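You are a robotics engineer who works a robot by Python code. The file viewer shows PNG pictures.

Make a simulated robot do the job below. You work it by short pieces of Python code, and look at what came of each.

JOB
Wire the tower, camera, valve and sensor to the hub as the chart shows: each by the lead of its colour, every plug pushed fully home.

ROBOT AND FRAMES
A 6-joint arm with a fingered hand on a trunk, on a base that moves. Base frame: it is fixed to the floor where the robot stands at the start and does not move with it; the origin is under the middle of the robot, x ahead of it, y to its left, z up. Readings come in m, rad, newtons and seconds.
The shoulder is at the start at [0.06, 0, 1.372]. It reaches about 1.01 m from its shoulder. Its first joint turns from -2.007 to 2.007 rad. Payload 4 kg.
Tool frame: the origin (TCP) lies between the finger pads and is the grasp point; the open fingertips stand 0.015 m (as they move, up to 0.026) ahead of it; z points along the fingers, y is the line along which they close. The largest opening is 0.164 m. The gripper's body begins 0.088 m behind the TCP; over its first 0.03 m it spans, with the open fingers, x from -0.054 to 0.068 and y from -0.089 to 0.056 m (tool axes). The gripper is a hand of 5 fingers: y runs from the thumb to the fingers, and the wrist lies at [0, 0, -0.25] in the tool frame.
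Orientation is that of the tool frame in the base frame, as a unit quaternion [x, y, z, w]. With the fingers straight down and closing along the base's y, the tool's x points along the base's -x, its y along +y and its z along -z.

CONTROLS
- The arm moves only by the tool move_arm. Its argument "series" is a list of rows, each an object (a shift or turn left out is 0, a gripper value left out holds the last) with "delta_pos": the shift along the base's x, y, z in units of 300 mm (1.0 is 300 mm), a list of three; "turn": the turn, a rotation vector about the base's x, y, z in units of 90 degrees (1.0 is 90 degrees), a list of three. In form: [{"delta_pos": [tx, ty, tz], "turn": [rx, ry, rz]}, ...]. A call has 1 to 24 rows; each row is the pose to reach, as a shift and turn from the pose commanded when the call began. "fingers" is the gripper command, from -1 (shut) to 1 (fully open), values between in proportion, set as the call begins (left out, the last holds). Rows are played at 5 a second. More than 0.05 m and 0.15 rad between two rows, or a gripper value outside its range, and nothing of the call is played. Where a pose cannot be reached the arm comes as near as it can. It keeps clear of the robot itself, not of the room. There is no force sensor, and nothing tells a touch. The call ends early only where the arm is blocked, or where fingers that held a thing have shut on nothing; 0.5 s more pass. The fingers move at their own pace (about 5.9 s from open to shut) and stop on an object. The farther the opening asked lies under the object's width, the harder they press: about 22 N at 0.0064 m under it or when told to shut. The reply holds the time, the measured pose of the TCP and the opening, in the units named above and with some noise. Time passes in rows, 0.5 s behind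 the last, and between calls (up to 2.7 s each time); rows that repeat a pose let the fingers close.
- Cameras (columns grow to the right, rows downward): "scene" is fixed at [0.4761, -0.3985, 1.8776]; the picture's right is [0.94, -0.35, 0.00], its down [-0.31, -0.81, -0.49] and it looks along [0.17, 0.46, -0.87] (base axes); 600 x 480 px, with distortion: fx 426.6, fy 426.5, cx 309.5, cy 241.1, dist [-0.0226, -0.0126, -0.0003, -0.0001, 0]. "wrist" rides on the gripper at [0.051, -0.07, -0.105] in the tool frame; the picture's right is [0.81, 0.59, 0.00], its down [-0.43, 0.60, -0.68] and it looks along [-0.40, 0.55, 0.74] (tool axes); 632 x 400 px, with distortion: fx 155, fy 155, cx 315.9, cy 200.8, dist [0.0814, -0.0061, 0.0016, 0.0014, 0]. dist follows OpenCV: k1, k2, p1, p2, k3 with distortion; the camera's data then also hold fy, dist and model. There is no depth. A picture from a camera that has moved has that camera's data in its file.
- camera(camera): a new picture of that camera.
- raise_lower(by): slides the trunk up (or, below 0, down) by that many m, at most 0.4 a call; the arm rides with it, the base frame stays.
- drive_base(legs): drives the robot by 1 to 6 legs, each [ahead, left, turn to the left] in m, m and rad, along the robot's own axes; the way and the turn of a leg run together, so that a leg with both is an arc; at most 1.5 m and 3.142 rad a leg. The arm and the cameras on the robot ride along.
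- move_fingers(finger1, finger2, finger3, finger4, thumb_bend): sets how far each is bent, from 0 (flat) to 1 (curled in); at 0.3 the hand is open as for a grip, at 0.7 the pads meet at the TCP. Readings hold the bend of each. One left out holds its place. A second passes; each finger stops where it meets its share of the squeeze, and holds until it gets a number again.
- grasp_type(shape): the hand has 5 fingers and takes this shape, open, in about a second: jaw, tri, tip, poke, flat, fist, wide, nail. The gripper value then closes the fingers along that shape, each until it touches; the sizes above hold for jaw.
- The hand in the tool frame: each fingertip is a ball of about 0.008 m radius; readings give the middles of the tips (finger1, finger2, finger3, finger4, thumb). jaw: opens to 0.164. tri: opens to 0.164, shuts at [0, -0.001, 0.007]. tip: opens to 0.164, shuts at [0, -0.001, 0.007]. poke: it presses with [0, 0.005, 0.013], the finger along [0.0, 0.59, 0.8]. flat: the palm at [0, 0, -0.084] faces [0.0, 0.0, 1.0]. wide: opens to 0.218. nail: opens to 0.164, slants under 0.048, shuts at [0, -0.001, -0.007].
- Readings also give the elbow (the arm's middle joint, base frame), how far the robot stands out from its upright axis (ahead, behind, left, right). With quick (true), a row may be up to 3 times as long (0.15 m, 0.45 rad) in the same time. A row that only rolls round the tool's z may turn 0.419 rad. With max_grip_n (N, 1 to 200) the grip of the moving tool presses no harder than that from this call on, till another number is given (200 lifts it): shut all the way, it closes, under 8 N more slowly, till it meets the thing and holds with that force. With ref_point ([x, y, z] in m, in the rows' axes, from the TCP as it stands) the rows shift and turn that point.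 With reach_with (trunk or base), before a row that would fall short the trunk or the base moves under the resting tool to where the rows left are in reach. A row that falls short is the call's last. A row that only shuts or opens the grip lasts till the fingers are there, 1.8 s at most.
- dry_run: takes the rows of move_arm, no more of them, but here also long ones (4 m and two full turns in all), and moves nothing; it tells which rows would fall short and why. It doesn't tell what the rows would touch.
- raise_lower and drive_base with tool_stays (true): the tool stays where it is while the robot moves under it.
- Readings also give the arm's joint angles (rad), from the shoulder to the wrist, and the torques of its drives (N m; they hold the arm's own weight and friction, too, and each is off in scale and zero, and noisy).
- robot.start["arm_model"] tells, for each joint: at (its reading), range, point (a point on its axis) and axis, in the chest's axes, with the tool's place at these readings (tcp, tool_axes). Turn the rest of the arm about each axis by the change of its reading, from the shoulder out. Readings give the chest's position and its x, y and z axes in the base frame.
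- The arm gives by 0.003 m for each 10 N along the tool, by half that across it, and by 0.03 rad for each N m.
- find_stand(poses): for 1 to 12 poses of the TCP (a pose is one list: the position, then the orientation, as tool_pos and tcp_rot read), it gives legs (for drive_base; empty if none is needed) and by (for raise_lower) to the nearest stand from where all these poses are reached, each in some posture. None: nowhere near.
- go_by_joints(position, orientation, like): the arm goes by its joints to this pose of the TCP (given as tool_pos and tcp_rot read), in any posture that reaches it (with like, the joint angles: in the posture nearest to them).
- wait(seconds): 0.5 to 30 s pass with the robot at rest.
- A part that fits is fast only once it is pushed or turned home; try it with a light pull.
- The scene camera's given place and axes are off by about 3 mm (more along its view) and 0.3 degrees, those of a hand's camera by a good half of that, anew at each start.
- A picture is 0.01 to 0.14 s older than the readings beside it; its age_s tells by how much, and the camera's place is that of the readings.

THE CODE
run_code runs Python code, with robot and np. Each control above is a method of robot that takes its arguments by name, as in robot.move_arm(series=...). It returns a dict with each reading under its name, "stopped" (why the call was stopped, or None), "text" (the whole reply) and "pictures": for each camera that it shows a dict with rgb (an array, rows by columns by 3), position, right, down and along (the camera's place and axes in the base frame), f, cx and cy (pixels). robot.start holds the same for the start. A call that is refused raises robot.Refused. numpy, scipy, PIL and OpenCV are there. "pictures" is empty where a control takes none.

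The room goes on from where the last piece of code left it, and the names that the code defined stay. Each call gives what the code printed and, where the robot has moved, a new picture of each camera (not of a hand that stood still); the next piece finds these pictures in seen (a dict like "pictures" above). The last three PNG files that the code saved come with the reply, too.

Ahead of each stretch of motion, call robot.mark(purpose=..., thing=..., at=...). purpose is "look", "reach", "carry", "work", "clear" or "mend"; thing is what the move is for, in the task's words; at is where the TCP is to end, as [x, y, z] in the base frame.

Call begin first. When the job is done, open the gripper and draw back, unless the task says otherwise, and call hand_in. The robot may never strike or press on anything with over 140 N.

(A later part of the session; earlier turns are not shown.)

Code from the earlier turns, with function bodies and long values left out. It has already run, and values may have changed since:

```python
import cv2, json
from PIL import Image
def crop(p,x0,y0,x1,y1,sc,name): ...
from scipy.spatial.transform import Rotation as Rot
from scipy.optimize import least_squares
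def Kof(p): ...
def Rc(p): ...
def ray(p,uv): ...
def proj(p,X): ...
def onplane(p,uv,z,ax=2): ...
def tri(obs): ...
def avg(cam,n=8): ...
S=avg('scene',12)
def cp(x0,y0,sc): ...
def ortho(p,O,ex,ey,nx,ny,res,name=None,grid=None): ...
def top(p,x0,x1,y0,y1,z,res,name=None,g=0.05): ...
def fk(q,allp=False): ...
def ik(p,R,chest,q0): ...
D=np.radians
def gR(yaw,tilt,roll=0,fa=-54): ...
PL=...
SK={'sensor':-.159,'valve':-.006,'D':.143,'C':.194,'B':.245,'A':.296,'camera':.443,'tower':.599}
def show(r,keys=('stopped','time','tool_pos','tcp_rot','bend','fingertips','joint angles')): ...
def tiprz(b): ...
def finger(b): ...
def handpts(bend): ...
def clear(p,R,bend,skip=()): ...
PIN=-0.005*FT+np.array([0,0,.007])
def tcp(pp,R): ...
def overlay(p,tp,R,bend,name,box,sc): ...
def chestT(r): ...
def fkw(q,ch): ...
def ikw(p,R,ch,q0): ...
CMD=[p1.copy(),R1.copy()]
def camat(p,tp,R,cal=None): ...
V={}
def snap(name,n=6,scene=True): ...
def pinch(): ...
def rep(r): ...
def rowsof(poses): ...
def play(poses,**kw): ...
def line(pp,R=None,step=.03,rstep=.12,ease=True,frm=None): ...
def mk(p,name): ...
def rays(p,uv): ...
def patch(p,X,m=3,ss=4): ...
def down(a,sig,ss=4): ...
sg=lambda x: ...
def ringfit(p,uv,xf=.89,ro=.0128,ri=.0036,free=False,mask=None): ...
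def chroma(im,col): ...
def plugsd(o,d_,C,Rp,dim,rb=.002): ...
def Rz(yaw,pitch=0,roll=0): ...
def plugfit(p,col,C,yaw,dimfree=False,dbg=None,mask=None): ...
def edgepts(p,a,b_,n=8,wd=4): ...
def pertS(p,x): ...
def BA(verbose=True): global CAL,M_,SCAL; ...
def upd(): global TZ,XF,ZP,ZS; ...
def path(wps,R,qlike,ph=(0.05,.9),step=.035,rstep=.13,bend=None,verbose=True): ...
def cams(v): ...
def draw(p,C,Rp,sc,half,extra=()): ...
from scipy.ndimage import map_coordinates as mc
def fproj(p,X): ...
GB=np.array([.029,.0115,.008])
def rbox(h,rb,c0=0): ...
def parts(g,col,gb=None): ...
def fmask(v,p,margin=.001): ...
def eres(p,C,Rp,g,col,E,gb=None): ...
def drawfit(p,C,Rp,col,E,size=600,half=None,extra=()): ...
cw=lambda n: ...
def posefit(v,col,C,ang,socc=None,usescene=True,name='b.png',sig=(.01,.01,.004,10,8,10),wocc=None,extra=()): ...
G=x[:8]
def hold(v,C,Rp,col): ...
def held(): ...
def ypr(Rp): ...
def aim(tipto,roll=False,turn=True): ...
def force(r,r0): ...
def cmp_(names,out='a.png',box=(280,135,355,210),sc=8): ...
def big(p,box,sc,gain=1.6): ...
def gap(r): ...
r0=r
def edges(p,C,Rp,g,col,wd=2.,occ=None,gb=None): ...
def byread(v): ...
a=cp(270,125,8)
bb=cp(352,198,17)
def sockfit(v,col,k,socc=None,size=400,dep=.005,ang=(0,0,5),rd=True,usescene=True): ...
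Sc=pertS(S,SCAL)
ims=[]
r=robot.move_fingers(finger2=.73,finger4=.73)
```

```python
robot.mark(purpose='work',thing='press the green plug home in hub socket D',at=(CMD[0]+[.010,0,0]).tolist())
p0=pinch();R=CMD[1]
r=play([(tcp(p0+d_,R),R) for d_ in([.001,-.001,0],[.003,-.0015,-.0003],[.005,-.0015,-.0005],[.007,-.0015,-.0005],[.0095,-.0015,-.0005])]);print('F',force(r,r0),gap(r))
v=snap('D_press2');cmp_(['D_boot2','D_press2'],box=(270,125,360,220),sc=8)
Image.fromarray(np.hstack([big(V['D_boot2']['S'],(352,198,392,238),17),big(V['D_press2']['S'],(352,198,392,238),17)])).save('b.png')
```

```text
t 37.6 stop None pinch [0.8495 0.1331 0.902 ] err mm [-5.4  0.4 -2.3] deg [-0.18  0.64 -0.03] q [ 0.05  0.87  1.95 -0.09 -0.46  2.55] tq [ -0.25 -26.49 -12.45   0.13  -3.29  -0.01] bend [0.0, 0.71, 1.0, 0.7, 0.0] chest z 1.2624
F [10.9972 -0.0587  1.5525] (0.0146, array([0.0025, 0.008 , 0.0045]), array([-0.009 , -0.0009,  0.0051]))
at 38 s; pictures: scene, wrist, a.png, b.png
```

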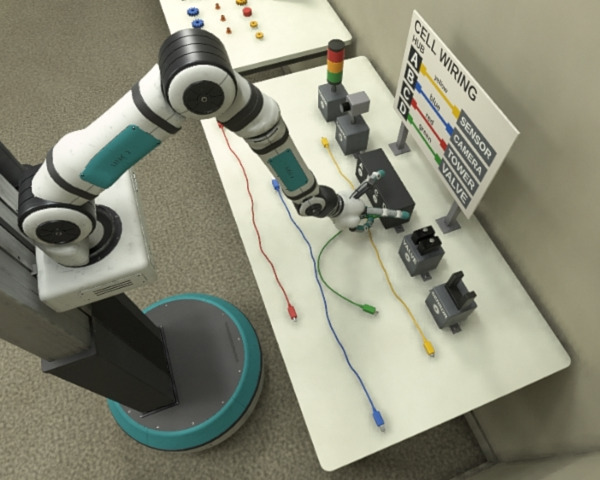

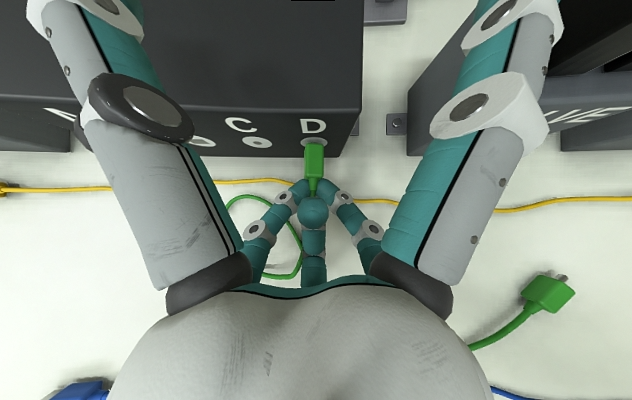

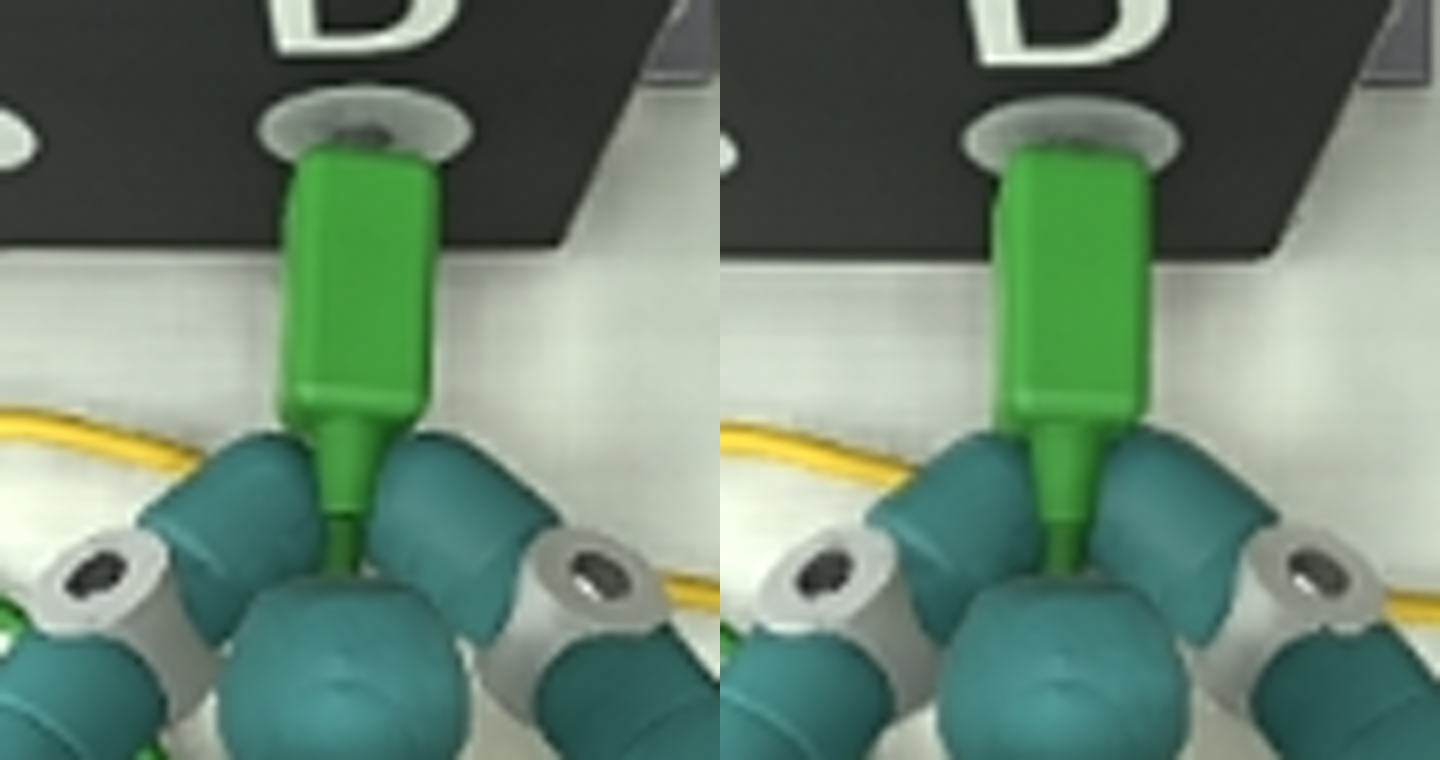

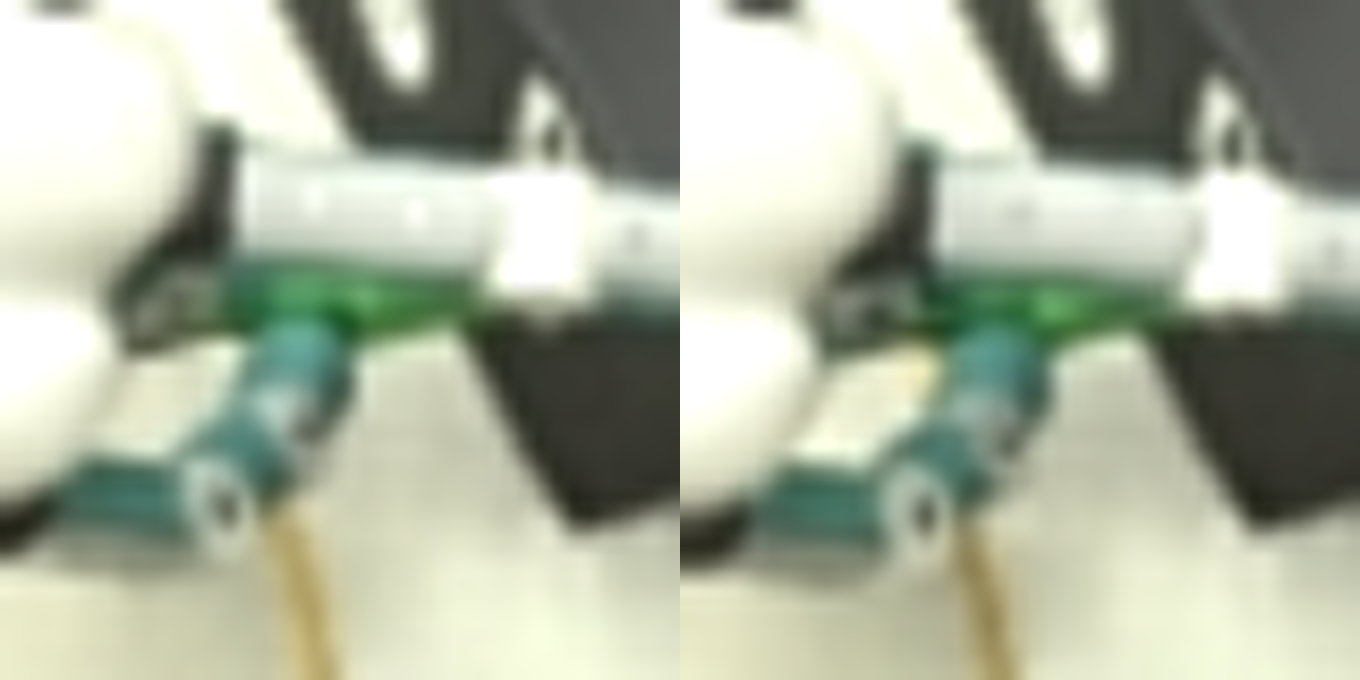

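```python
def seat(v,k,col,dbg=None):
    """gap between plug body and socket ring, both read from one hand picture"""
    p=cams(byread(v))[0];O=np.array([XF,SK[k],ZS]);g=p['rgb'].astype(float).mean(2);off=np.zeros(2)
    an=D(np.r_[np.linspace(-5,185,30)]);ss=np.arange(-3.5,3.51,.2)
    for it in range(3):
        ring=lambda o,a_=an:fproj(p,O+[o[0],o[1],0]+.0123*np.c_[0*a_,np.cos(a_),np.sin(a_)])
        U=ring(off);T=ring(off,an+.01)-U;N=np.c_[T[:,1],-T[:,0]];N/=np.linalg.norm(N,axis=1)[:,None];N*=np.sign(((U-fproj(p,(O+[*off,0])[None]))*N).sum(1))[:,None];E=[]
        for q,n in zip(U,N):
            gm=np.maximum(-np.gradient(mc(g,(q+ss[:,None]*n).T[::-1],order=1)),0);j=np.convolve(gm,np.ones(5),'same').argmax();s_=slice(max(j-5,0),j+6);E.append(q+n*(gm[s_]**2@ss[s_])/((gm[s_]**2).sum()+1e-9))
        E=np.array(E);off=least_squares(lambda o:((ring(o)-E)*N).sum(1),off,x_scale=1e-3,loss='soft_l1',f_scale=.3).x
    xs=np.arange(-.014,.006,.0002);pr=0
    for dy in(-.003,-.0015,0,.0015,.003):
        U=fproj(p,O+[off[0],off[1]+dy,.0048]+xs[:,None]*[1,0,0]);pr=pr+mc(chroma(p['rgb'],col),U.T[::-1],order=1)/5
    hi=np.median(pr[:12]);lo=np.median(pr[-8:]);j=np.where(pr>lo+.35*(hi-lo))[0].max();d_=O-p['position'];th=np.arctan2(d_[0],-d_[2])
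    gp=-(xs[j]+.0001-.0032*(1/np.cos(th)-1));print('gap mm %.1f'%(gp*1e3),'ring off',np.round(off*1e3,1));return gp
for n in('D_push','D_push2','D_push3','D_open','D_back','D_boot','D_press','D_boot2','D_press2'): print(n,end=' ');seat(V[n],'D','g')
r=play(line(pinch()+[.006,0,.0018],step=.002,ease=False));print('F',force(r,r0),gap(r))
v=snap('D_press3');cmp_(['D_press2','D_press3'],box=(270,125,360,220),sc=8);seat(v,'D','g')
```

```text
D_push gap mm 7.2 ring off [-0.8 -0.4]
D_push2 gap mm 5.4 ring off [ 0.1 -1.1]
D_push3 gap mm 4.8 ring off [ 0.  -1.1]
D_open gap mm 4.8 ring off [-0.2 -1.1]
D_back gap mm 4.6 ring off [-0.5 -1.1]
D_boot gap mm 4.6 ring off [-0.3 -1.1]
D_press gap mm 5.1 ring off [ 0.3 -2.1]
D_boot2 gap mm 3.6 ring off [-0.2 -0.6]
D_press2 gap mm 2.1 ring off [ 1.5 -1. ]
t 39.0 stop None pinch [0.8555 0.1331 0.9038] err mm [-8.9  0.1 -2.6] deg [-0.03  0.68  0.03] q [ 0.05  0.87  1.94 -0.09 -0.44  2.55] tq [ -0.26 -27.02 -14.02   0.13  -3.68   0.05] bend [0.0, 0.7, 1.0, 0.7, 0.0] chest z 1.2625
F [14.5859 -0.1186  0.2253] (0.0127, array([0.0018, 0.0072, 0.0045]), array([-0.0094,  0.0014,  0.0061]))
gap mm -0.3 ring off [-1.7 -0.8]
at 39 s; pictures: scene, wrist, a.png
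```

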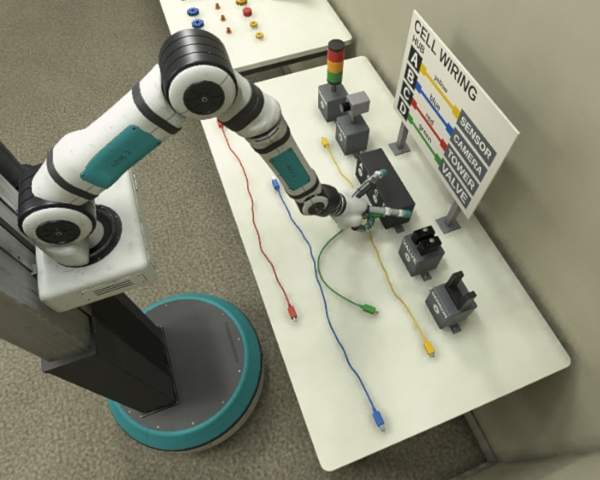

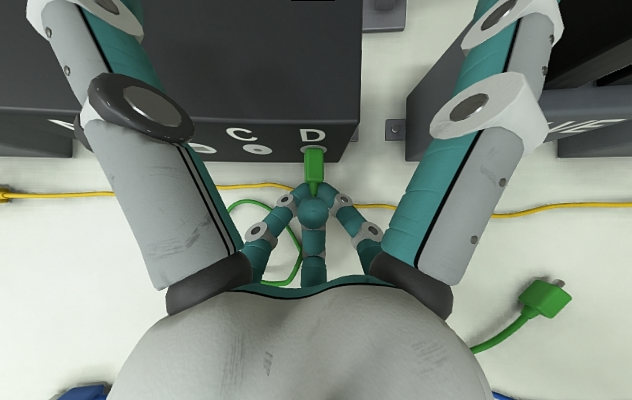

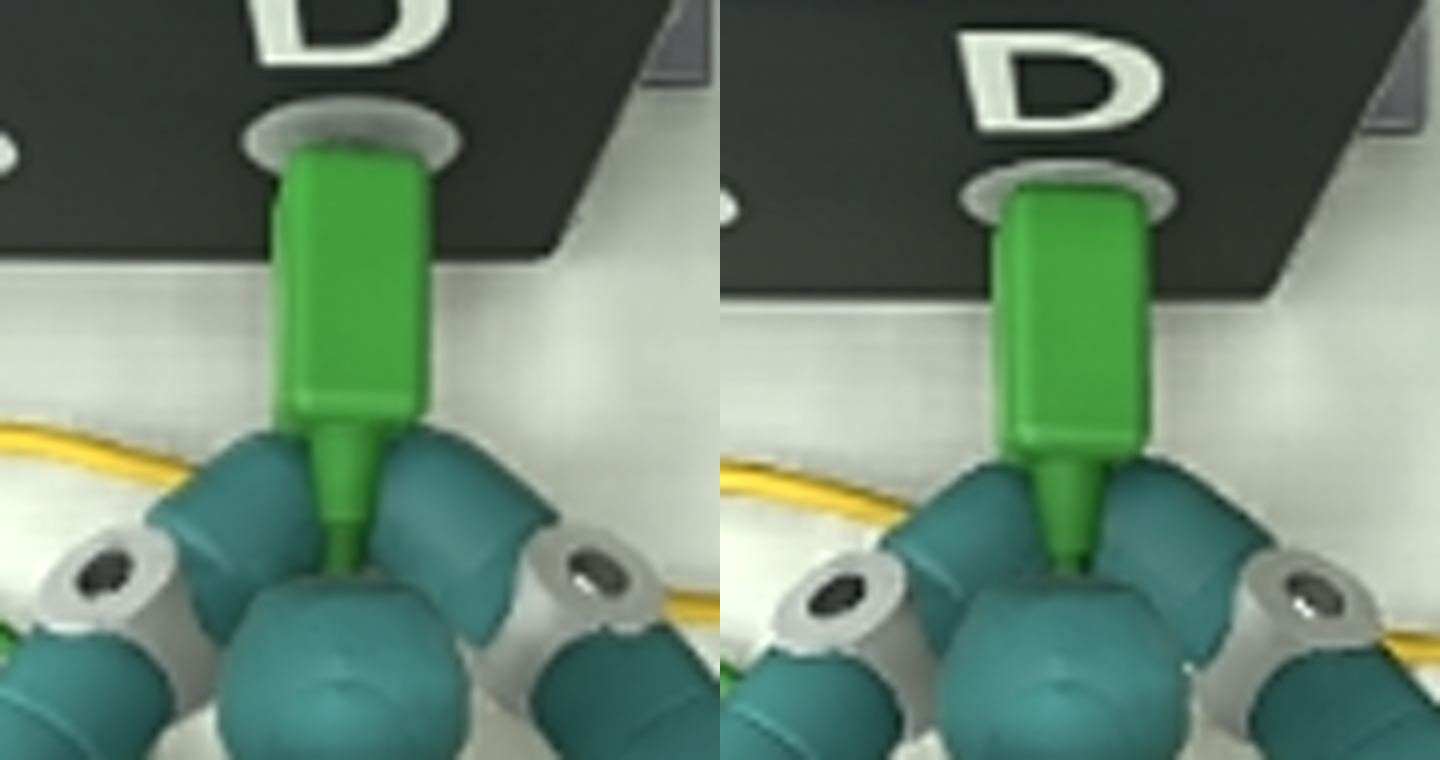

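```python
robot.mark(purpose='work',thing='light pull on the green plug in hub socket D',at=tcp([.840,.1335,.9025],CMD[1]).tolist())
r=play(line([.840,.1335,.9025],step=.004,ease=False));print('F',force(r,r0),gap(r))
v=snap('D_pull');cmp_(['D_press3','D_pull'],box=(270,125,360,220),sc=8);seat(v,'D','g')
```

```text
t 40.4 stop None pinch [0.84   0.1335 0.9025] err mm [ 1.6  0.7 -0.2] deg [-0.14  0.04  0.15] q [ 0.05  0.86  1.97 -0.08 -0.48  2.55] tq [ -0.1  -22.67  -6.18   0.19  -1.21  -0.02] bend [0.0, 0.71, 1.0, 0.71, 0.0] chest z 1.2622
F [-0.7289 -0.2131  1.7588] (0.01, array([0.0015, 0.0069, 0.0039]), array([-0.0056, -0.0001,  0.0043]))
gap mm -0.4 ring off [-0.1 -0.2]
at 40 s; pictures: scene, wrist, a.png
```

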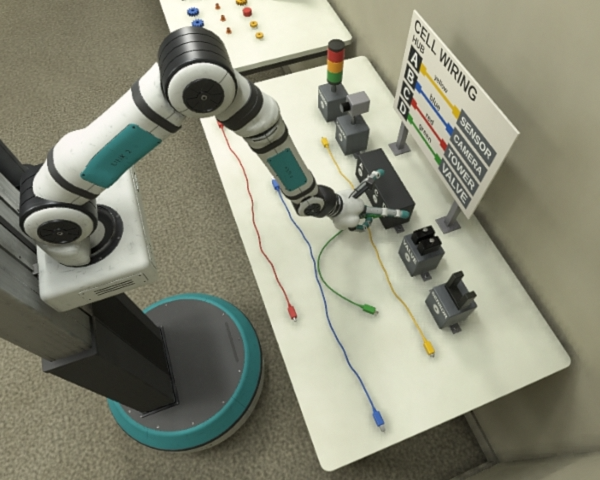

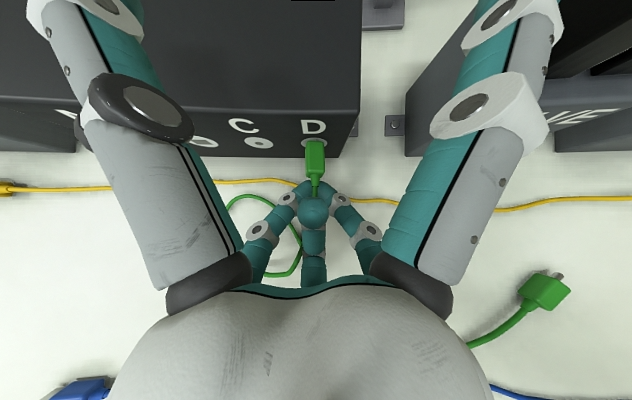

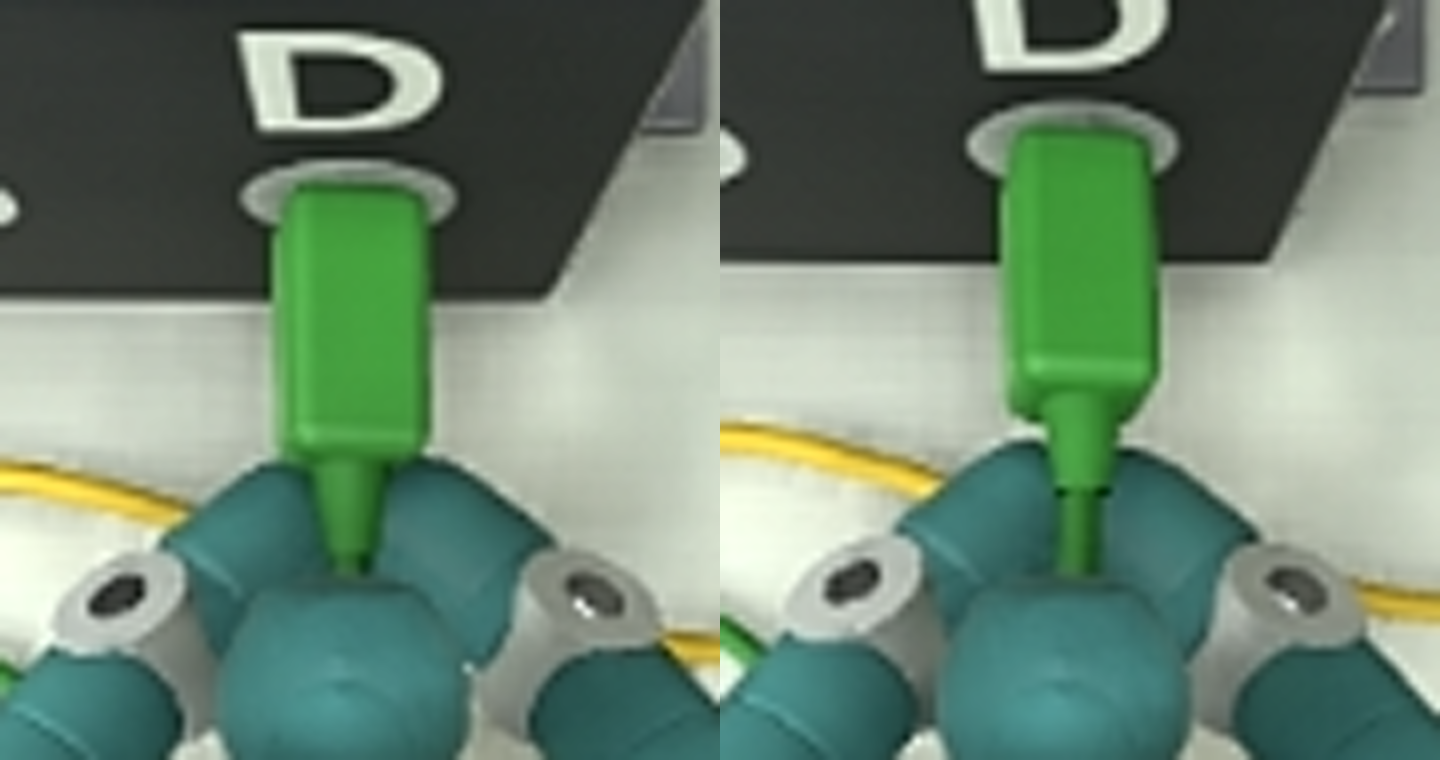

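```python
robot.mark(purpose='clear',thing='green plug in hub socket D',at=(CMD[0]+[-.01,0,.05]).tolist())
r=robot.move_fingers(finger2=.615,finger4=.615);rep(r);print(gap(r))
v=snap('D_done');seat(v,'D','g');sockfit(v,'g','D',dep=.0096)
def av(yaw): return np.array([np.cos(D(yaw)),np.sin(D(yaw)),0])
Cg=np.array([.7437,-.094,ZP]);yw=-42.7
P=path([[.83,.125,.955],[.775,.0,.955],Cg-av(yw)*.022+[0,0,.035]],gR(yw,45),[0.3,1,0,1.9,1.2,-.45,1.7])
robot.mark(purpose='reach',thing='green lead: plug for the valve',at=tcp(Cg,gR(yw,45)).tolist())
r=play(P)
v=snap('gN_hover');C,Rp,tip=posefit(v,'g',Cg,[yw,0,0],usescene=False,sig=(.01,.01,.0005,10,2,2))
cmp_(['D_done'],box=(270,125,360,220))
```

```text
t 41.7 stop None pinch [0.84   0.1335 0.9025] err mm [-1.1 -0.3 -0.6] deg [-0.08  0.02  0.  ] q [ 0.06  0.86  1.97 -0.09 -0.48  2.55] tq [ -0.24 -21.84  -6.29   0.06  -0.97  -0.01] bend [0.0, 0.61, 1.0, 0.62, 0.0] chest z 1.263
(0.0485, array([0.0145, 0.0212, 0.0072]), array([-0.0241, -0.0082,  0.0058]))
gap mm 0.6 ring off [-1.1 -0.9]
depth mm 6.9 ypr [ 0.3 -5.7 11.1] cam off [-0.4 -0.6] 9
[0.838 0.132 0.925] yaw -0 pitch 1 [ 0.06  0.81  2.01 -0.08 -0.48  2.55] (0.0387, 'vtop', 'f1_17') 0.0562
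[0.832 0.127 0.953] yaw -3 pitch 3 [ 0.05  0.74  2.07 -0.01 -0.5   2.53] (0.045, 'hub', 'f4_17') 0.0844
[0.818 0.101 0.955] yaw -10 pitch 3 [ 0.07  0.72  2.11  0.12 -0.52  2.49] (0.0568, 'hub', 'f4_17') 0.0857
[0.805 0.069 0.955] yaw -16 pitch 3 [ 0.1   0.71  2.13  0.21 -0.54  2.47] (0.0677, 'hub', 'f4_17') 0.0856
[0.792 0.038 0.955] yaw -21 pitch 3 [ 0.14  0.7   2.15  0.29 -0.55  2.44] (0.081, 'vtop', 'f5_17') 0.0856
[0.778 0.007 0.955] yaw -27 pitch 3 [ 0.18  0.7   2.16  0.37 -0.57  2.42] (0.0682, 'vtop', 'f5_17') 0.0855
[ 0.763 -0.022  0.95 ] yaw -33 pitch 3 [ 0.21  0.71  2.17  0.47 -0.59  2.39] (0.07, 'vtop', 'f5_17') 0.0806
[ 0.749 -0.047  0.934] yaw -38 pitch 2 [ 0.24  0.75  2.15  0.54 -0.6   2.37] (0.0687, 'vtop', 'f5_17') 0.065
[ 0.736 -0.066  0.916] yaw -41 pitch 1 [ 0.27  0.79  2.13  0.57 -0.61  2.36] (0.0708, 'vtop', 'f5_17') 0.047
[ 0.728 -0.079  0.901] yaw -43 pitch 0 [ 0.29  0.82  2.12  0.57 -0.61  2.36] (0.0728, 'valve', 'f5_17') 0.0328
10 rows; end [ 0.29  0.82  2.12  0.57 -0.61  2.36] min clear (0.0387, 'vtop', 'f1_17') (0.0328, 'table', 'f2_17')
t 44.2 stop None pinch [ 0.7275 -0.0791  0.9014] err mm [-1.9 -0.6  0.1] deg [ 0.09 -0.12 -0.26] q [ 0.29  0.81  2.12  0.57 -0.61  2.36] tq [ -0.3  -20.78  -5.29  -0.01  -0.94  -0.03] bend [0.0, 0.61, 1.0, 0.61, 0.0] chest z 1.2617
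C [ 0.7443 -0.0928  0.8663] ypr [-43.   -0.9   1.6] sd [0.1 0.1 0.4 0.2 1.3 0.8] tip [ 0.7623 -0.1096  0.8659] C-pinch mm [ 16.8 -13.7 -35.1] rms 0.15
at 44 s; pictures: scene, wrist, b.png, a.png
```

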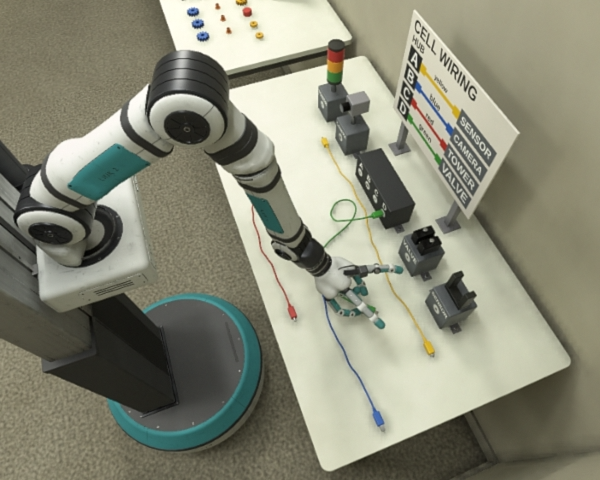

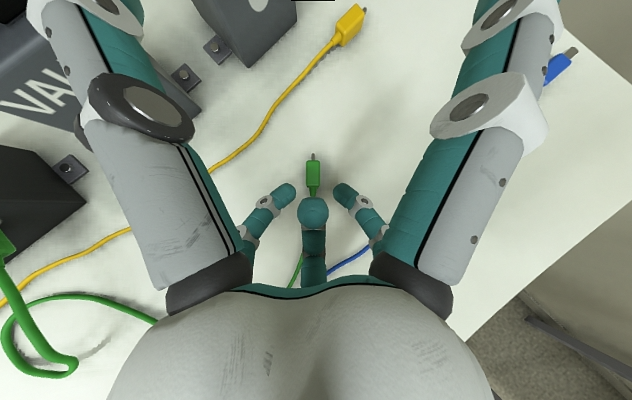

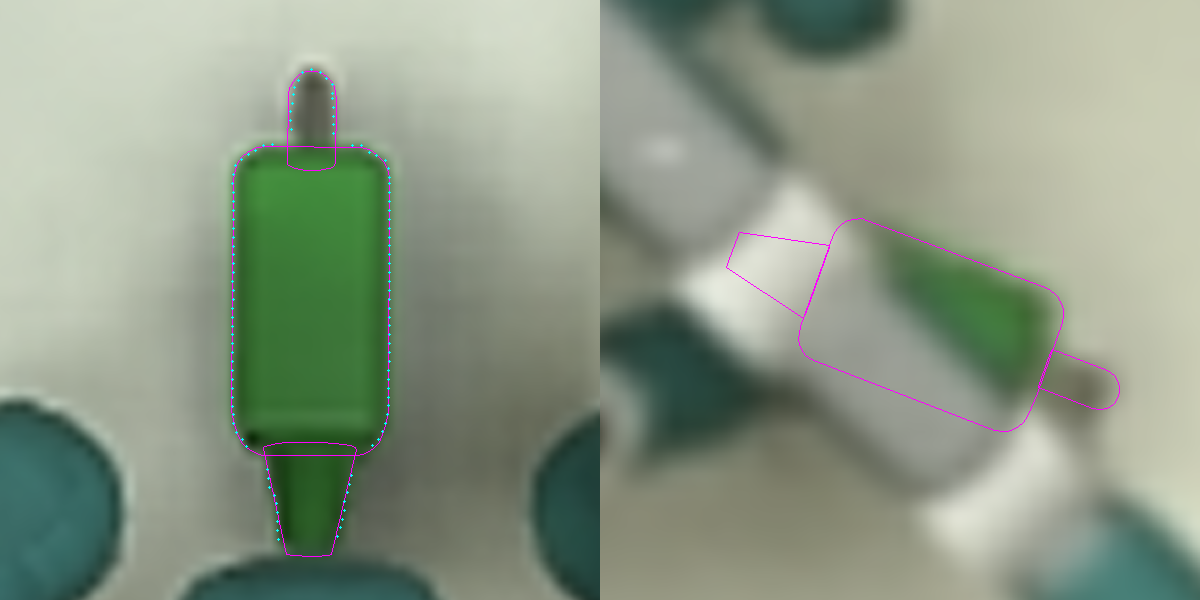

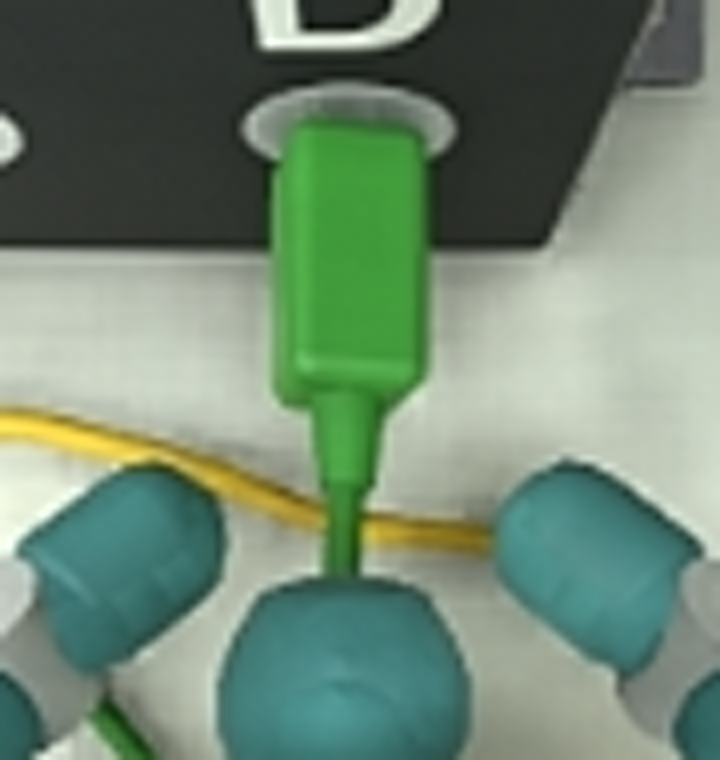

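```python
yw=-43.0
r=play(line(np.r_[(C-av(yw)*.005)[:2],ZP+.003],gR(yw,45),step=.016))
v=snap('gN_down',scene=False)
r=robot.move_fingers(finger2=.8,finger4=.8);rep(r);print(gap(r))
v=snap('gN_shut');C,Rp,tip=posefit(v,'g',C+av(yw)*.002+[0,0,.001],[yw,0,0],usescene=False)
cmp_(['gN_down','gN_shut'],box=(270,140,360,220))
crop(v['S'],320,180,410,250,12,'c.png')
```

```text
t 45.3 stop None pinch [ 0.7406 -0.0894  0.8694] err mm [-0.1  0.2  1.5] deg [0.04 0.16 0.31] q [ 0.31  0.92  2.03  0.55 -0.61  2.37] tq [ -0.14 -19.42  -5.    -0.06  -0.5   -0.01] bend [0.0, 0.61, 1.0, 0.62, 0.0] chest z 1.2618
t 46.3 stop None pinch [ 0.7406 -0.0894  0.8694] err mm [0.1 0.6 1.8] deg [0.04 0.16 0.31] q [ 0.31  0.92  2.03  0.55 -0.61  2.37] tq [  0.06 -19.72  -4.08  -0.06  -0.35   0.04] bend [0.0, 0.62, 1.0, 0.63, 0.0] chest z 1.2618
(0.0421, array([0.0144, 0.0166, 0.0079]), array([-0.0199, -0.0077,  0.0092]))
C [ 0.7431 -0.094   0.8653] ypr [-43.6  -2.9   0.2] sd [0.3 0.2 1.  0.3 1.2 1.7] tip [ 0.7608 -0.1109  0.864 ] C-pinch mm [ 2.4 -4.6 -4.1] rms 0.18
at 46 s; pictures: scene, wrist, b.png, a.png, c.png
```

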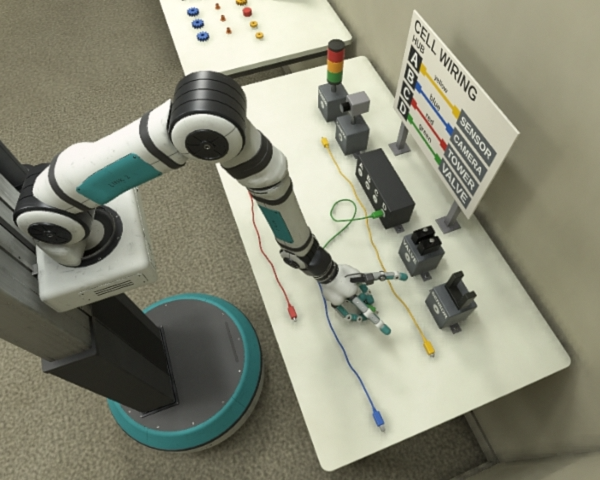

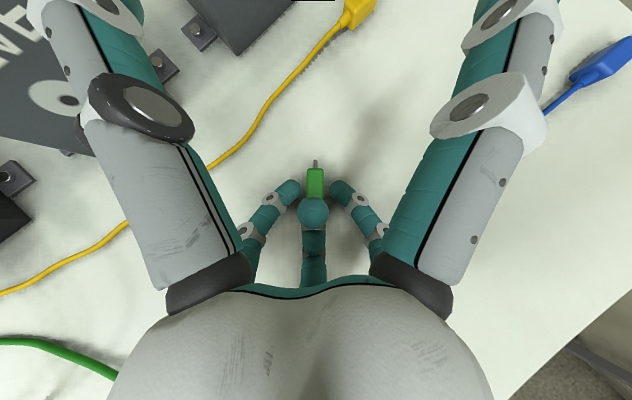

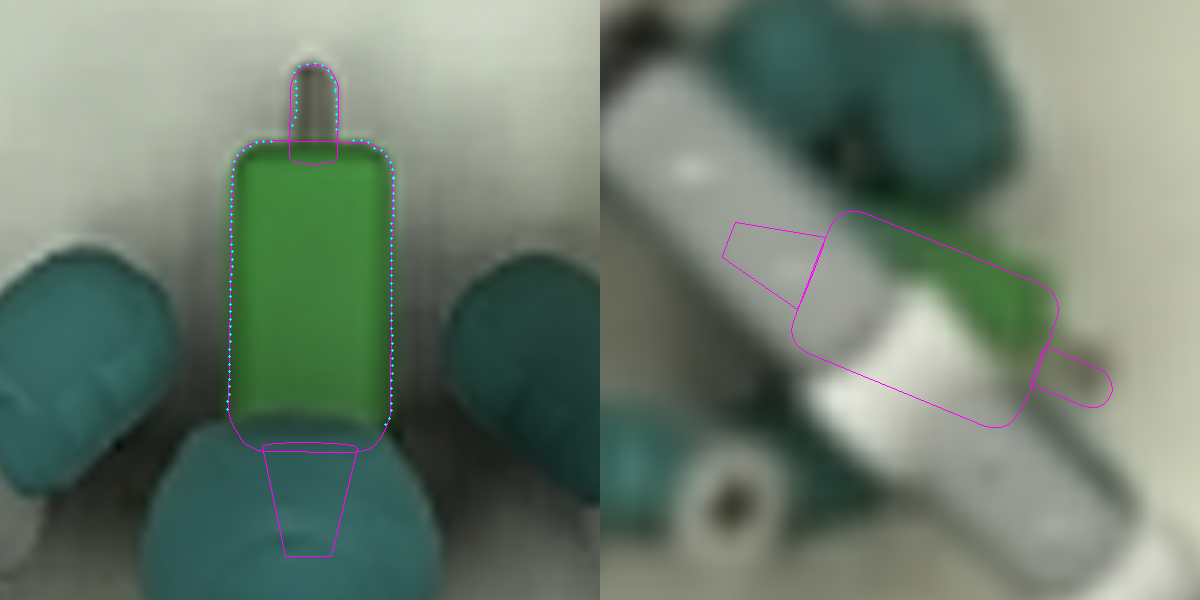

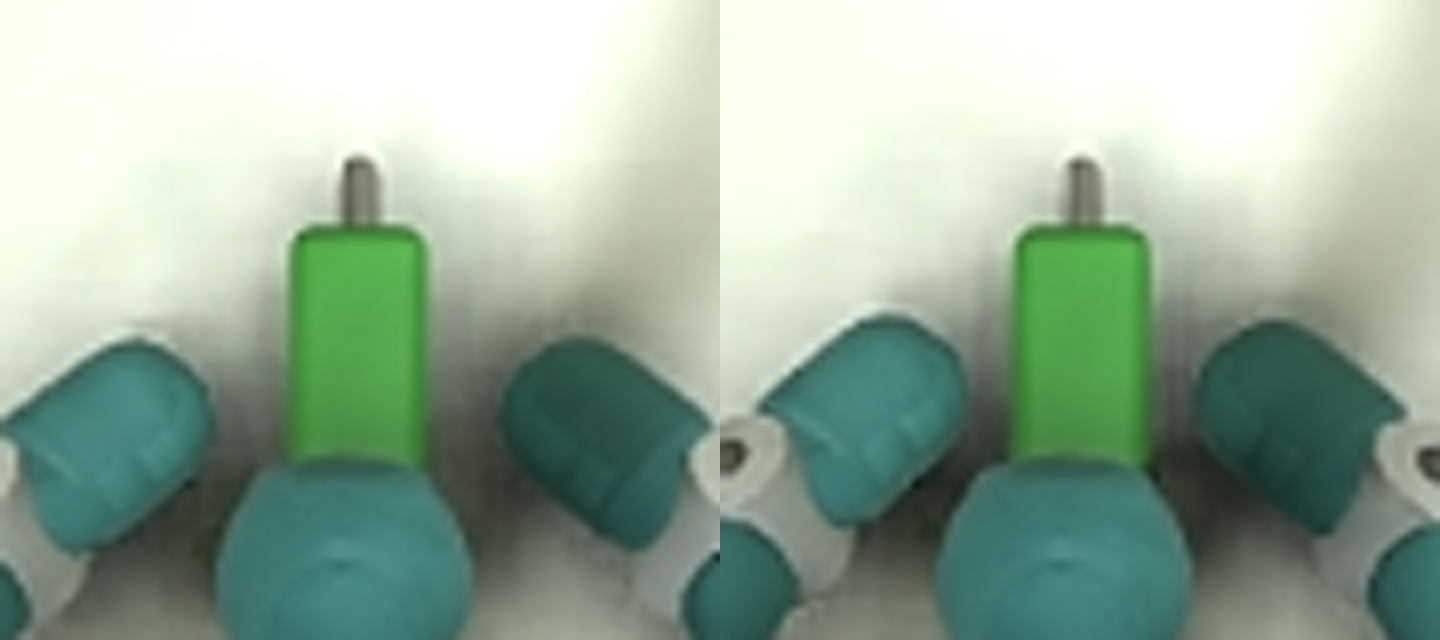

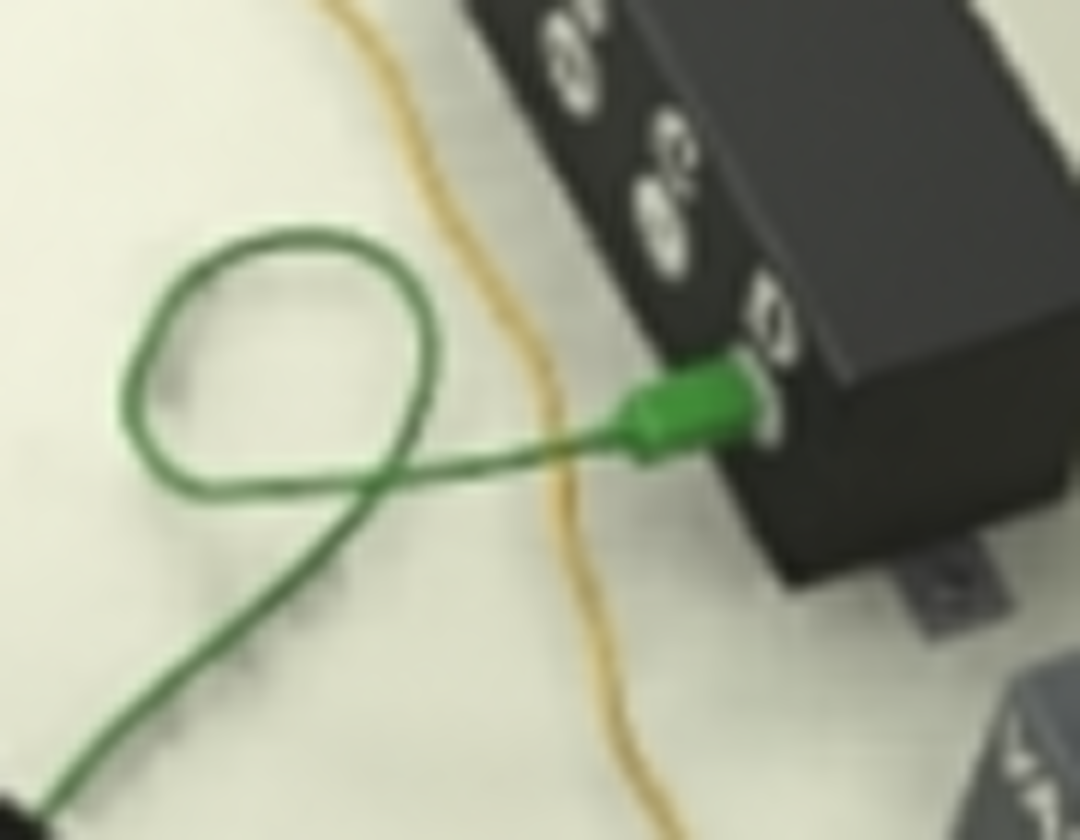

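```python
robot.mark(purpose='mend',thing='green lead: plug for the valve',at=(CMD[0]+[0,0,.0025]).tolist())
r=play(line(pinch()+[0,0,.0026]-av(yw)*.001,ease=False));print(gap(r))
r=robot.move_fingers(finger2=.8,finger4=.8);rep(r);print(gap(r))
v=snap('gN_shut2');C,Rp,tip=posefit(v,'g',C+av(yw)*.002+[0,0,.002],[yw,0,0],usescene=False)
cmp_(['gN_shut','gN_shut2'],box=(270,140,360,220))
```

```text
t 47.0 stop None pinch [ 0.7399 -0.0887  0.872 ] err mm [0.4 0.6 0. ] deg [0.04 0.16 0.31] q [ 0.3   0.91  2.04  0.55 -0.61  2.37] tq [ -0.61 -20.93  -4.6    0.04  -0.74  -0.02] bend [0.0, 0.62, 1.0, 0.62, 0.0] chest z 1.2617
(0.044, array([0.0141, 0.0186, 0.0087]), array([-0.0209, -0.008 ,  0.0087]))
t 48.2 stop None pinch [ 0.7399 -0.0887  0.872 ] err mm [ 0.5  0.6 -0.2] deg [0.04 0.16 0.31] q [ 0.3   0.91  2.04  0.55 -0.61  2.37] tq [ -0.12 -21.37  -5.3   -0.02  -0.96  -0.02] bend [0.0, 0.71, 1.0, 0.64, 0.0] chest z 1.2617
(0.0275, array([0.0058, 0.0056, 0.0033]), array([-0.0184, -0.0066,  0.0081]))
C [ 0.7439 -0.0896  0.8793] ypr [-49.9   1.9 -28.9] sd [ 1.7  1.1  6.6  0.9  3.3 12.4] tip [ 0.7597 -0.1083  0.8801] C-pinch mm [ 4.  -0.8  7.3] rms 0.49
at 48 s; pictures: scene, wrist, b.png, a.png
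```

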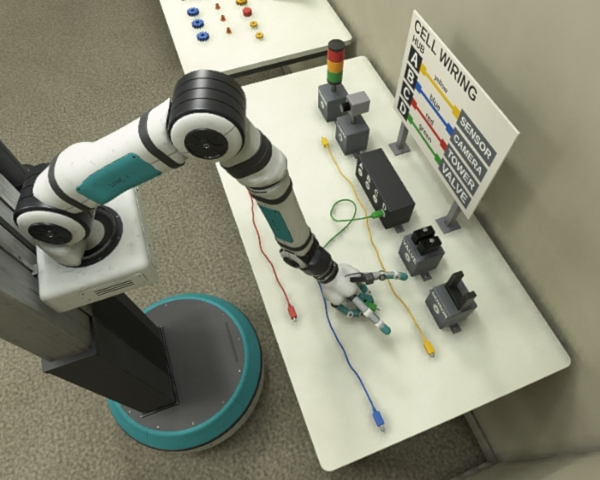

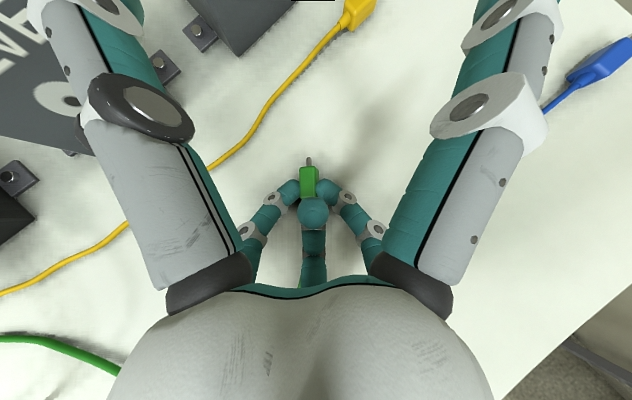

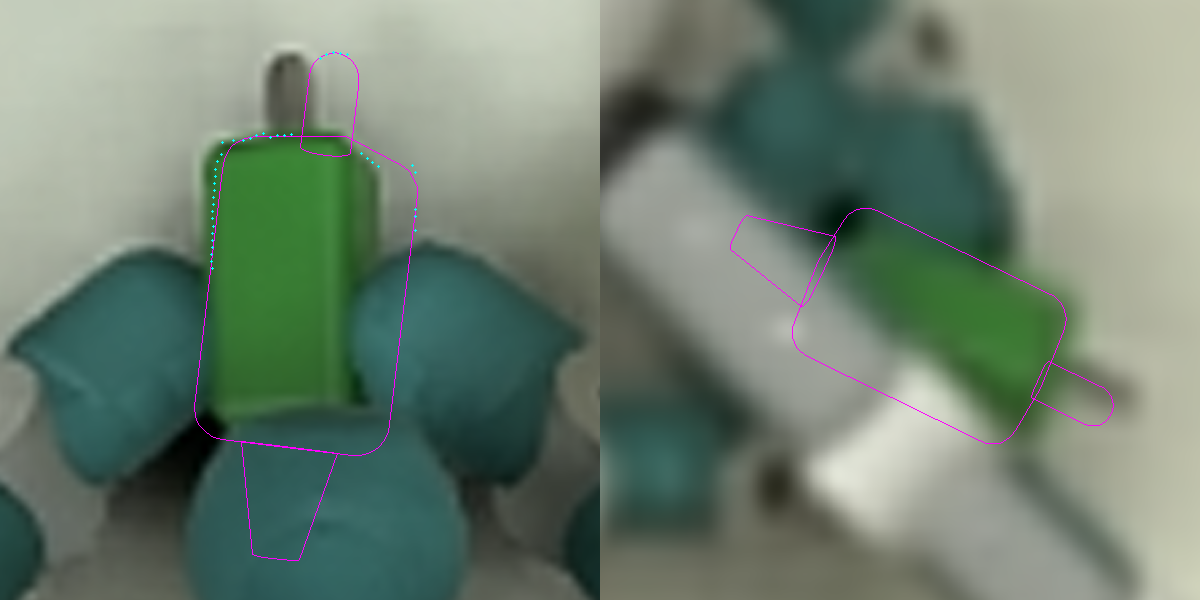

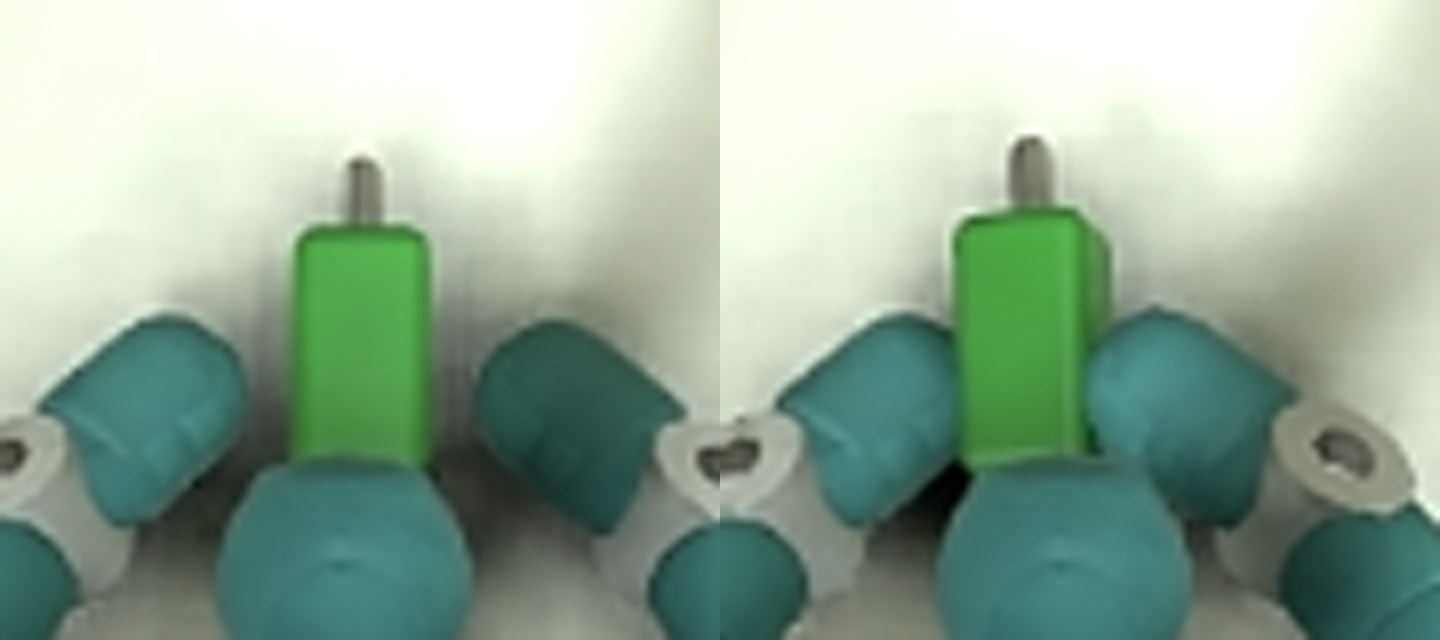

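```python
r=robot.move_fingers(finger4=.8);rep(r);print(gap(r))
v=snap('gN_shut3')
def guess(v,col):
    """first guess of the held plug from its colour blob"""
    p=cams(v)[0];im=p['rgb'];cr=chroma(im,col) if col!='g' else (im[...,1]-im[...,2])*1.
    if col=='b': cr=(im[...,2]-im[...,1])*1.
    m=np.zeros(cr.shape,np.uint8);m[140:197,290:340]=cr[140:197,290:340]>28
    n,lab=cv2.connectedComponents(cv2.morphologyEx(m,cv2.MORPH_OPEN,np.ones((7,7),np.uint8)));ids=np.bincount(lab[178:195,300:328].ravel());ids[0]=0;m=lab==ids.argmax()
    ys,xs=np.nonzero(m);y0=ys.min();z=(v['tp']+v['R']@PIN)[2]-.002
    f_=onplane(p,(xs[(ys>=y0+4)&(ys<=y0+7)].mean(),y0-.5),z+.004);b_=onplane(p,(xs[ys>=ys.max()-3].mean(),ys.max()-1.5),z+.004)
    yaw=np.degrees(np.arctan2(*(f_-b_)[[1,0]]));return np.r_[(f_-av(yaw)*.015)[:2],z],yaw
C,yaw=guess(v,'g');C,Rp,tip=posefit(v,'g',C,[yaw,0,-10],usescene=False)
cmp_(['gN_shut2','gN_shut3'],box=(270,140,360,220))
```

```text
t 49.1 stop None pinch [ 0.7399 -0.0887  0.872 ] err mm [ 0.5  0.6 -0.1] deg [0.04 0.16 0.31] q [ 0.3   0.91  2.04  0.55 -0.61  2.37] tq [ -0.07 -21.34  -5.2   -0.08  -0.96   0.02] bend [0.0, 0.71, 1.0, 0.64, 0.0] chest z 1.2617
(0.0267, array([0.006 , 0.0063, 0.0034]), array([-0.0161, -0.0078,  0.0082]))
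C [ 0.7478 -0.0912  0.8668] ypr [-42.4   0.9 -15.3] sd [0.4 0.3 1.8 0.3 1.  1.7] tip [ 0.7659 -0.1078  0.8672] C-pinch mm [ 7.9 -2.5 -5.2] rms 0.15
at 49 s; pictures: scene, wrist, b.png, a.png
```

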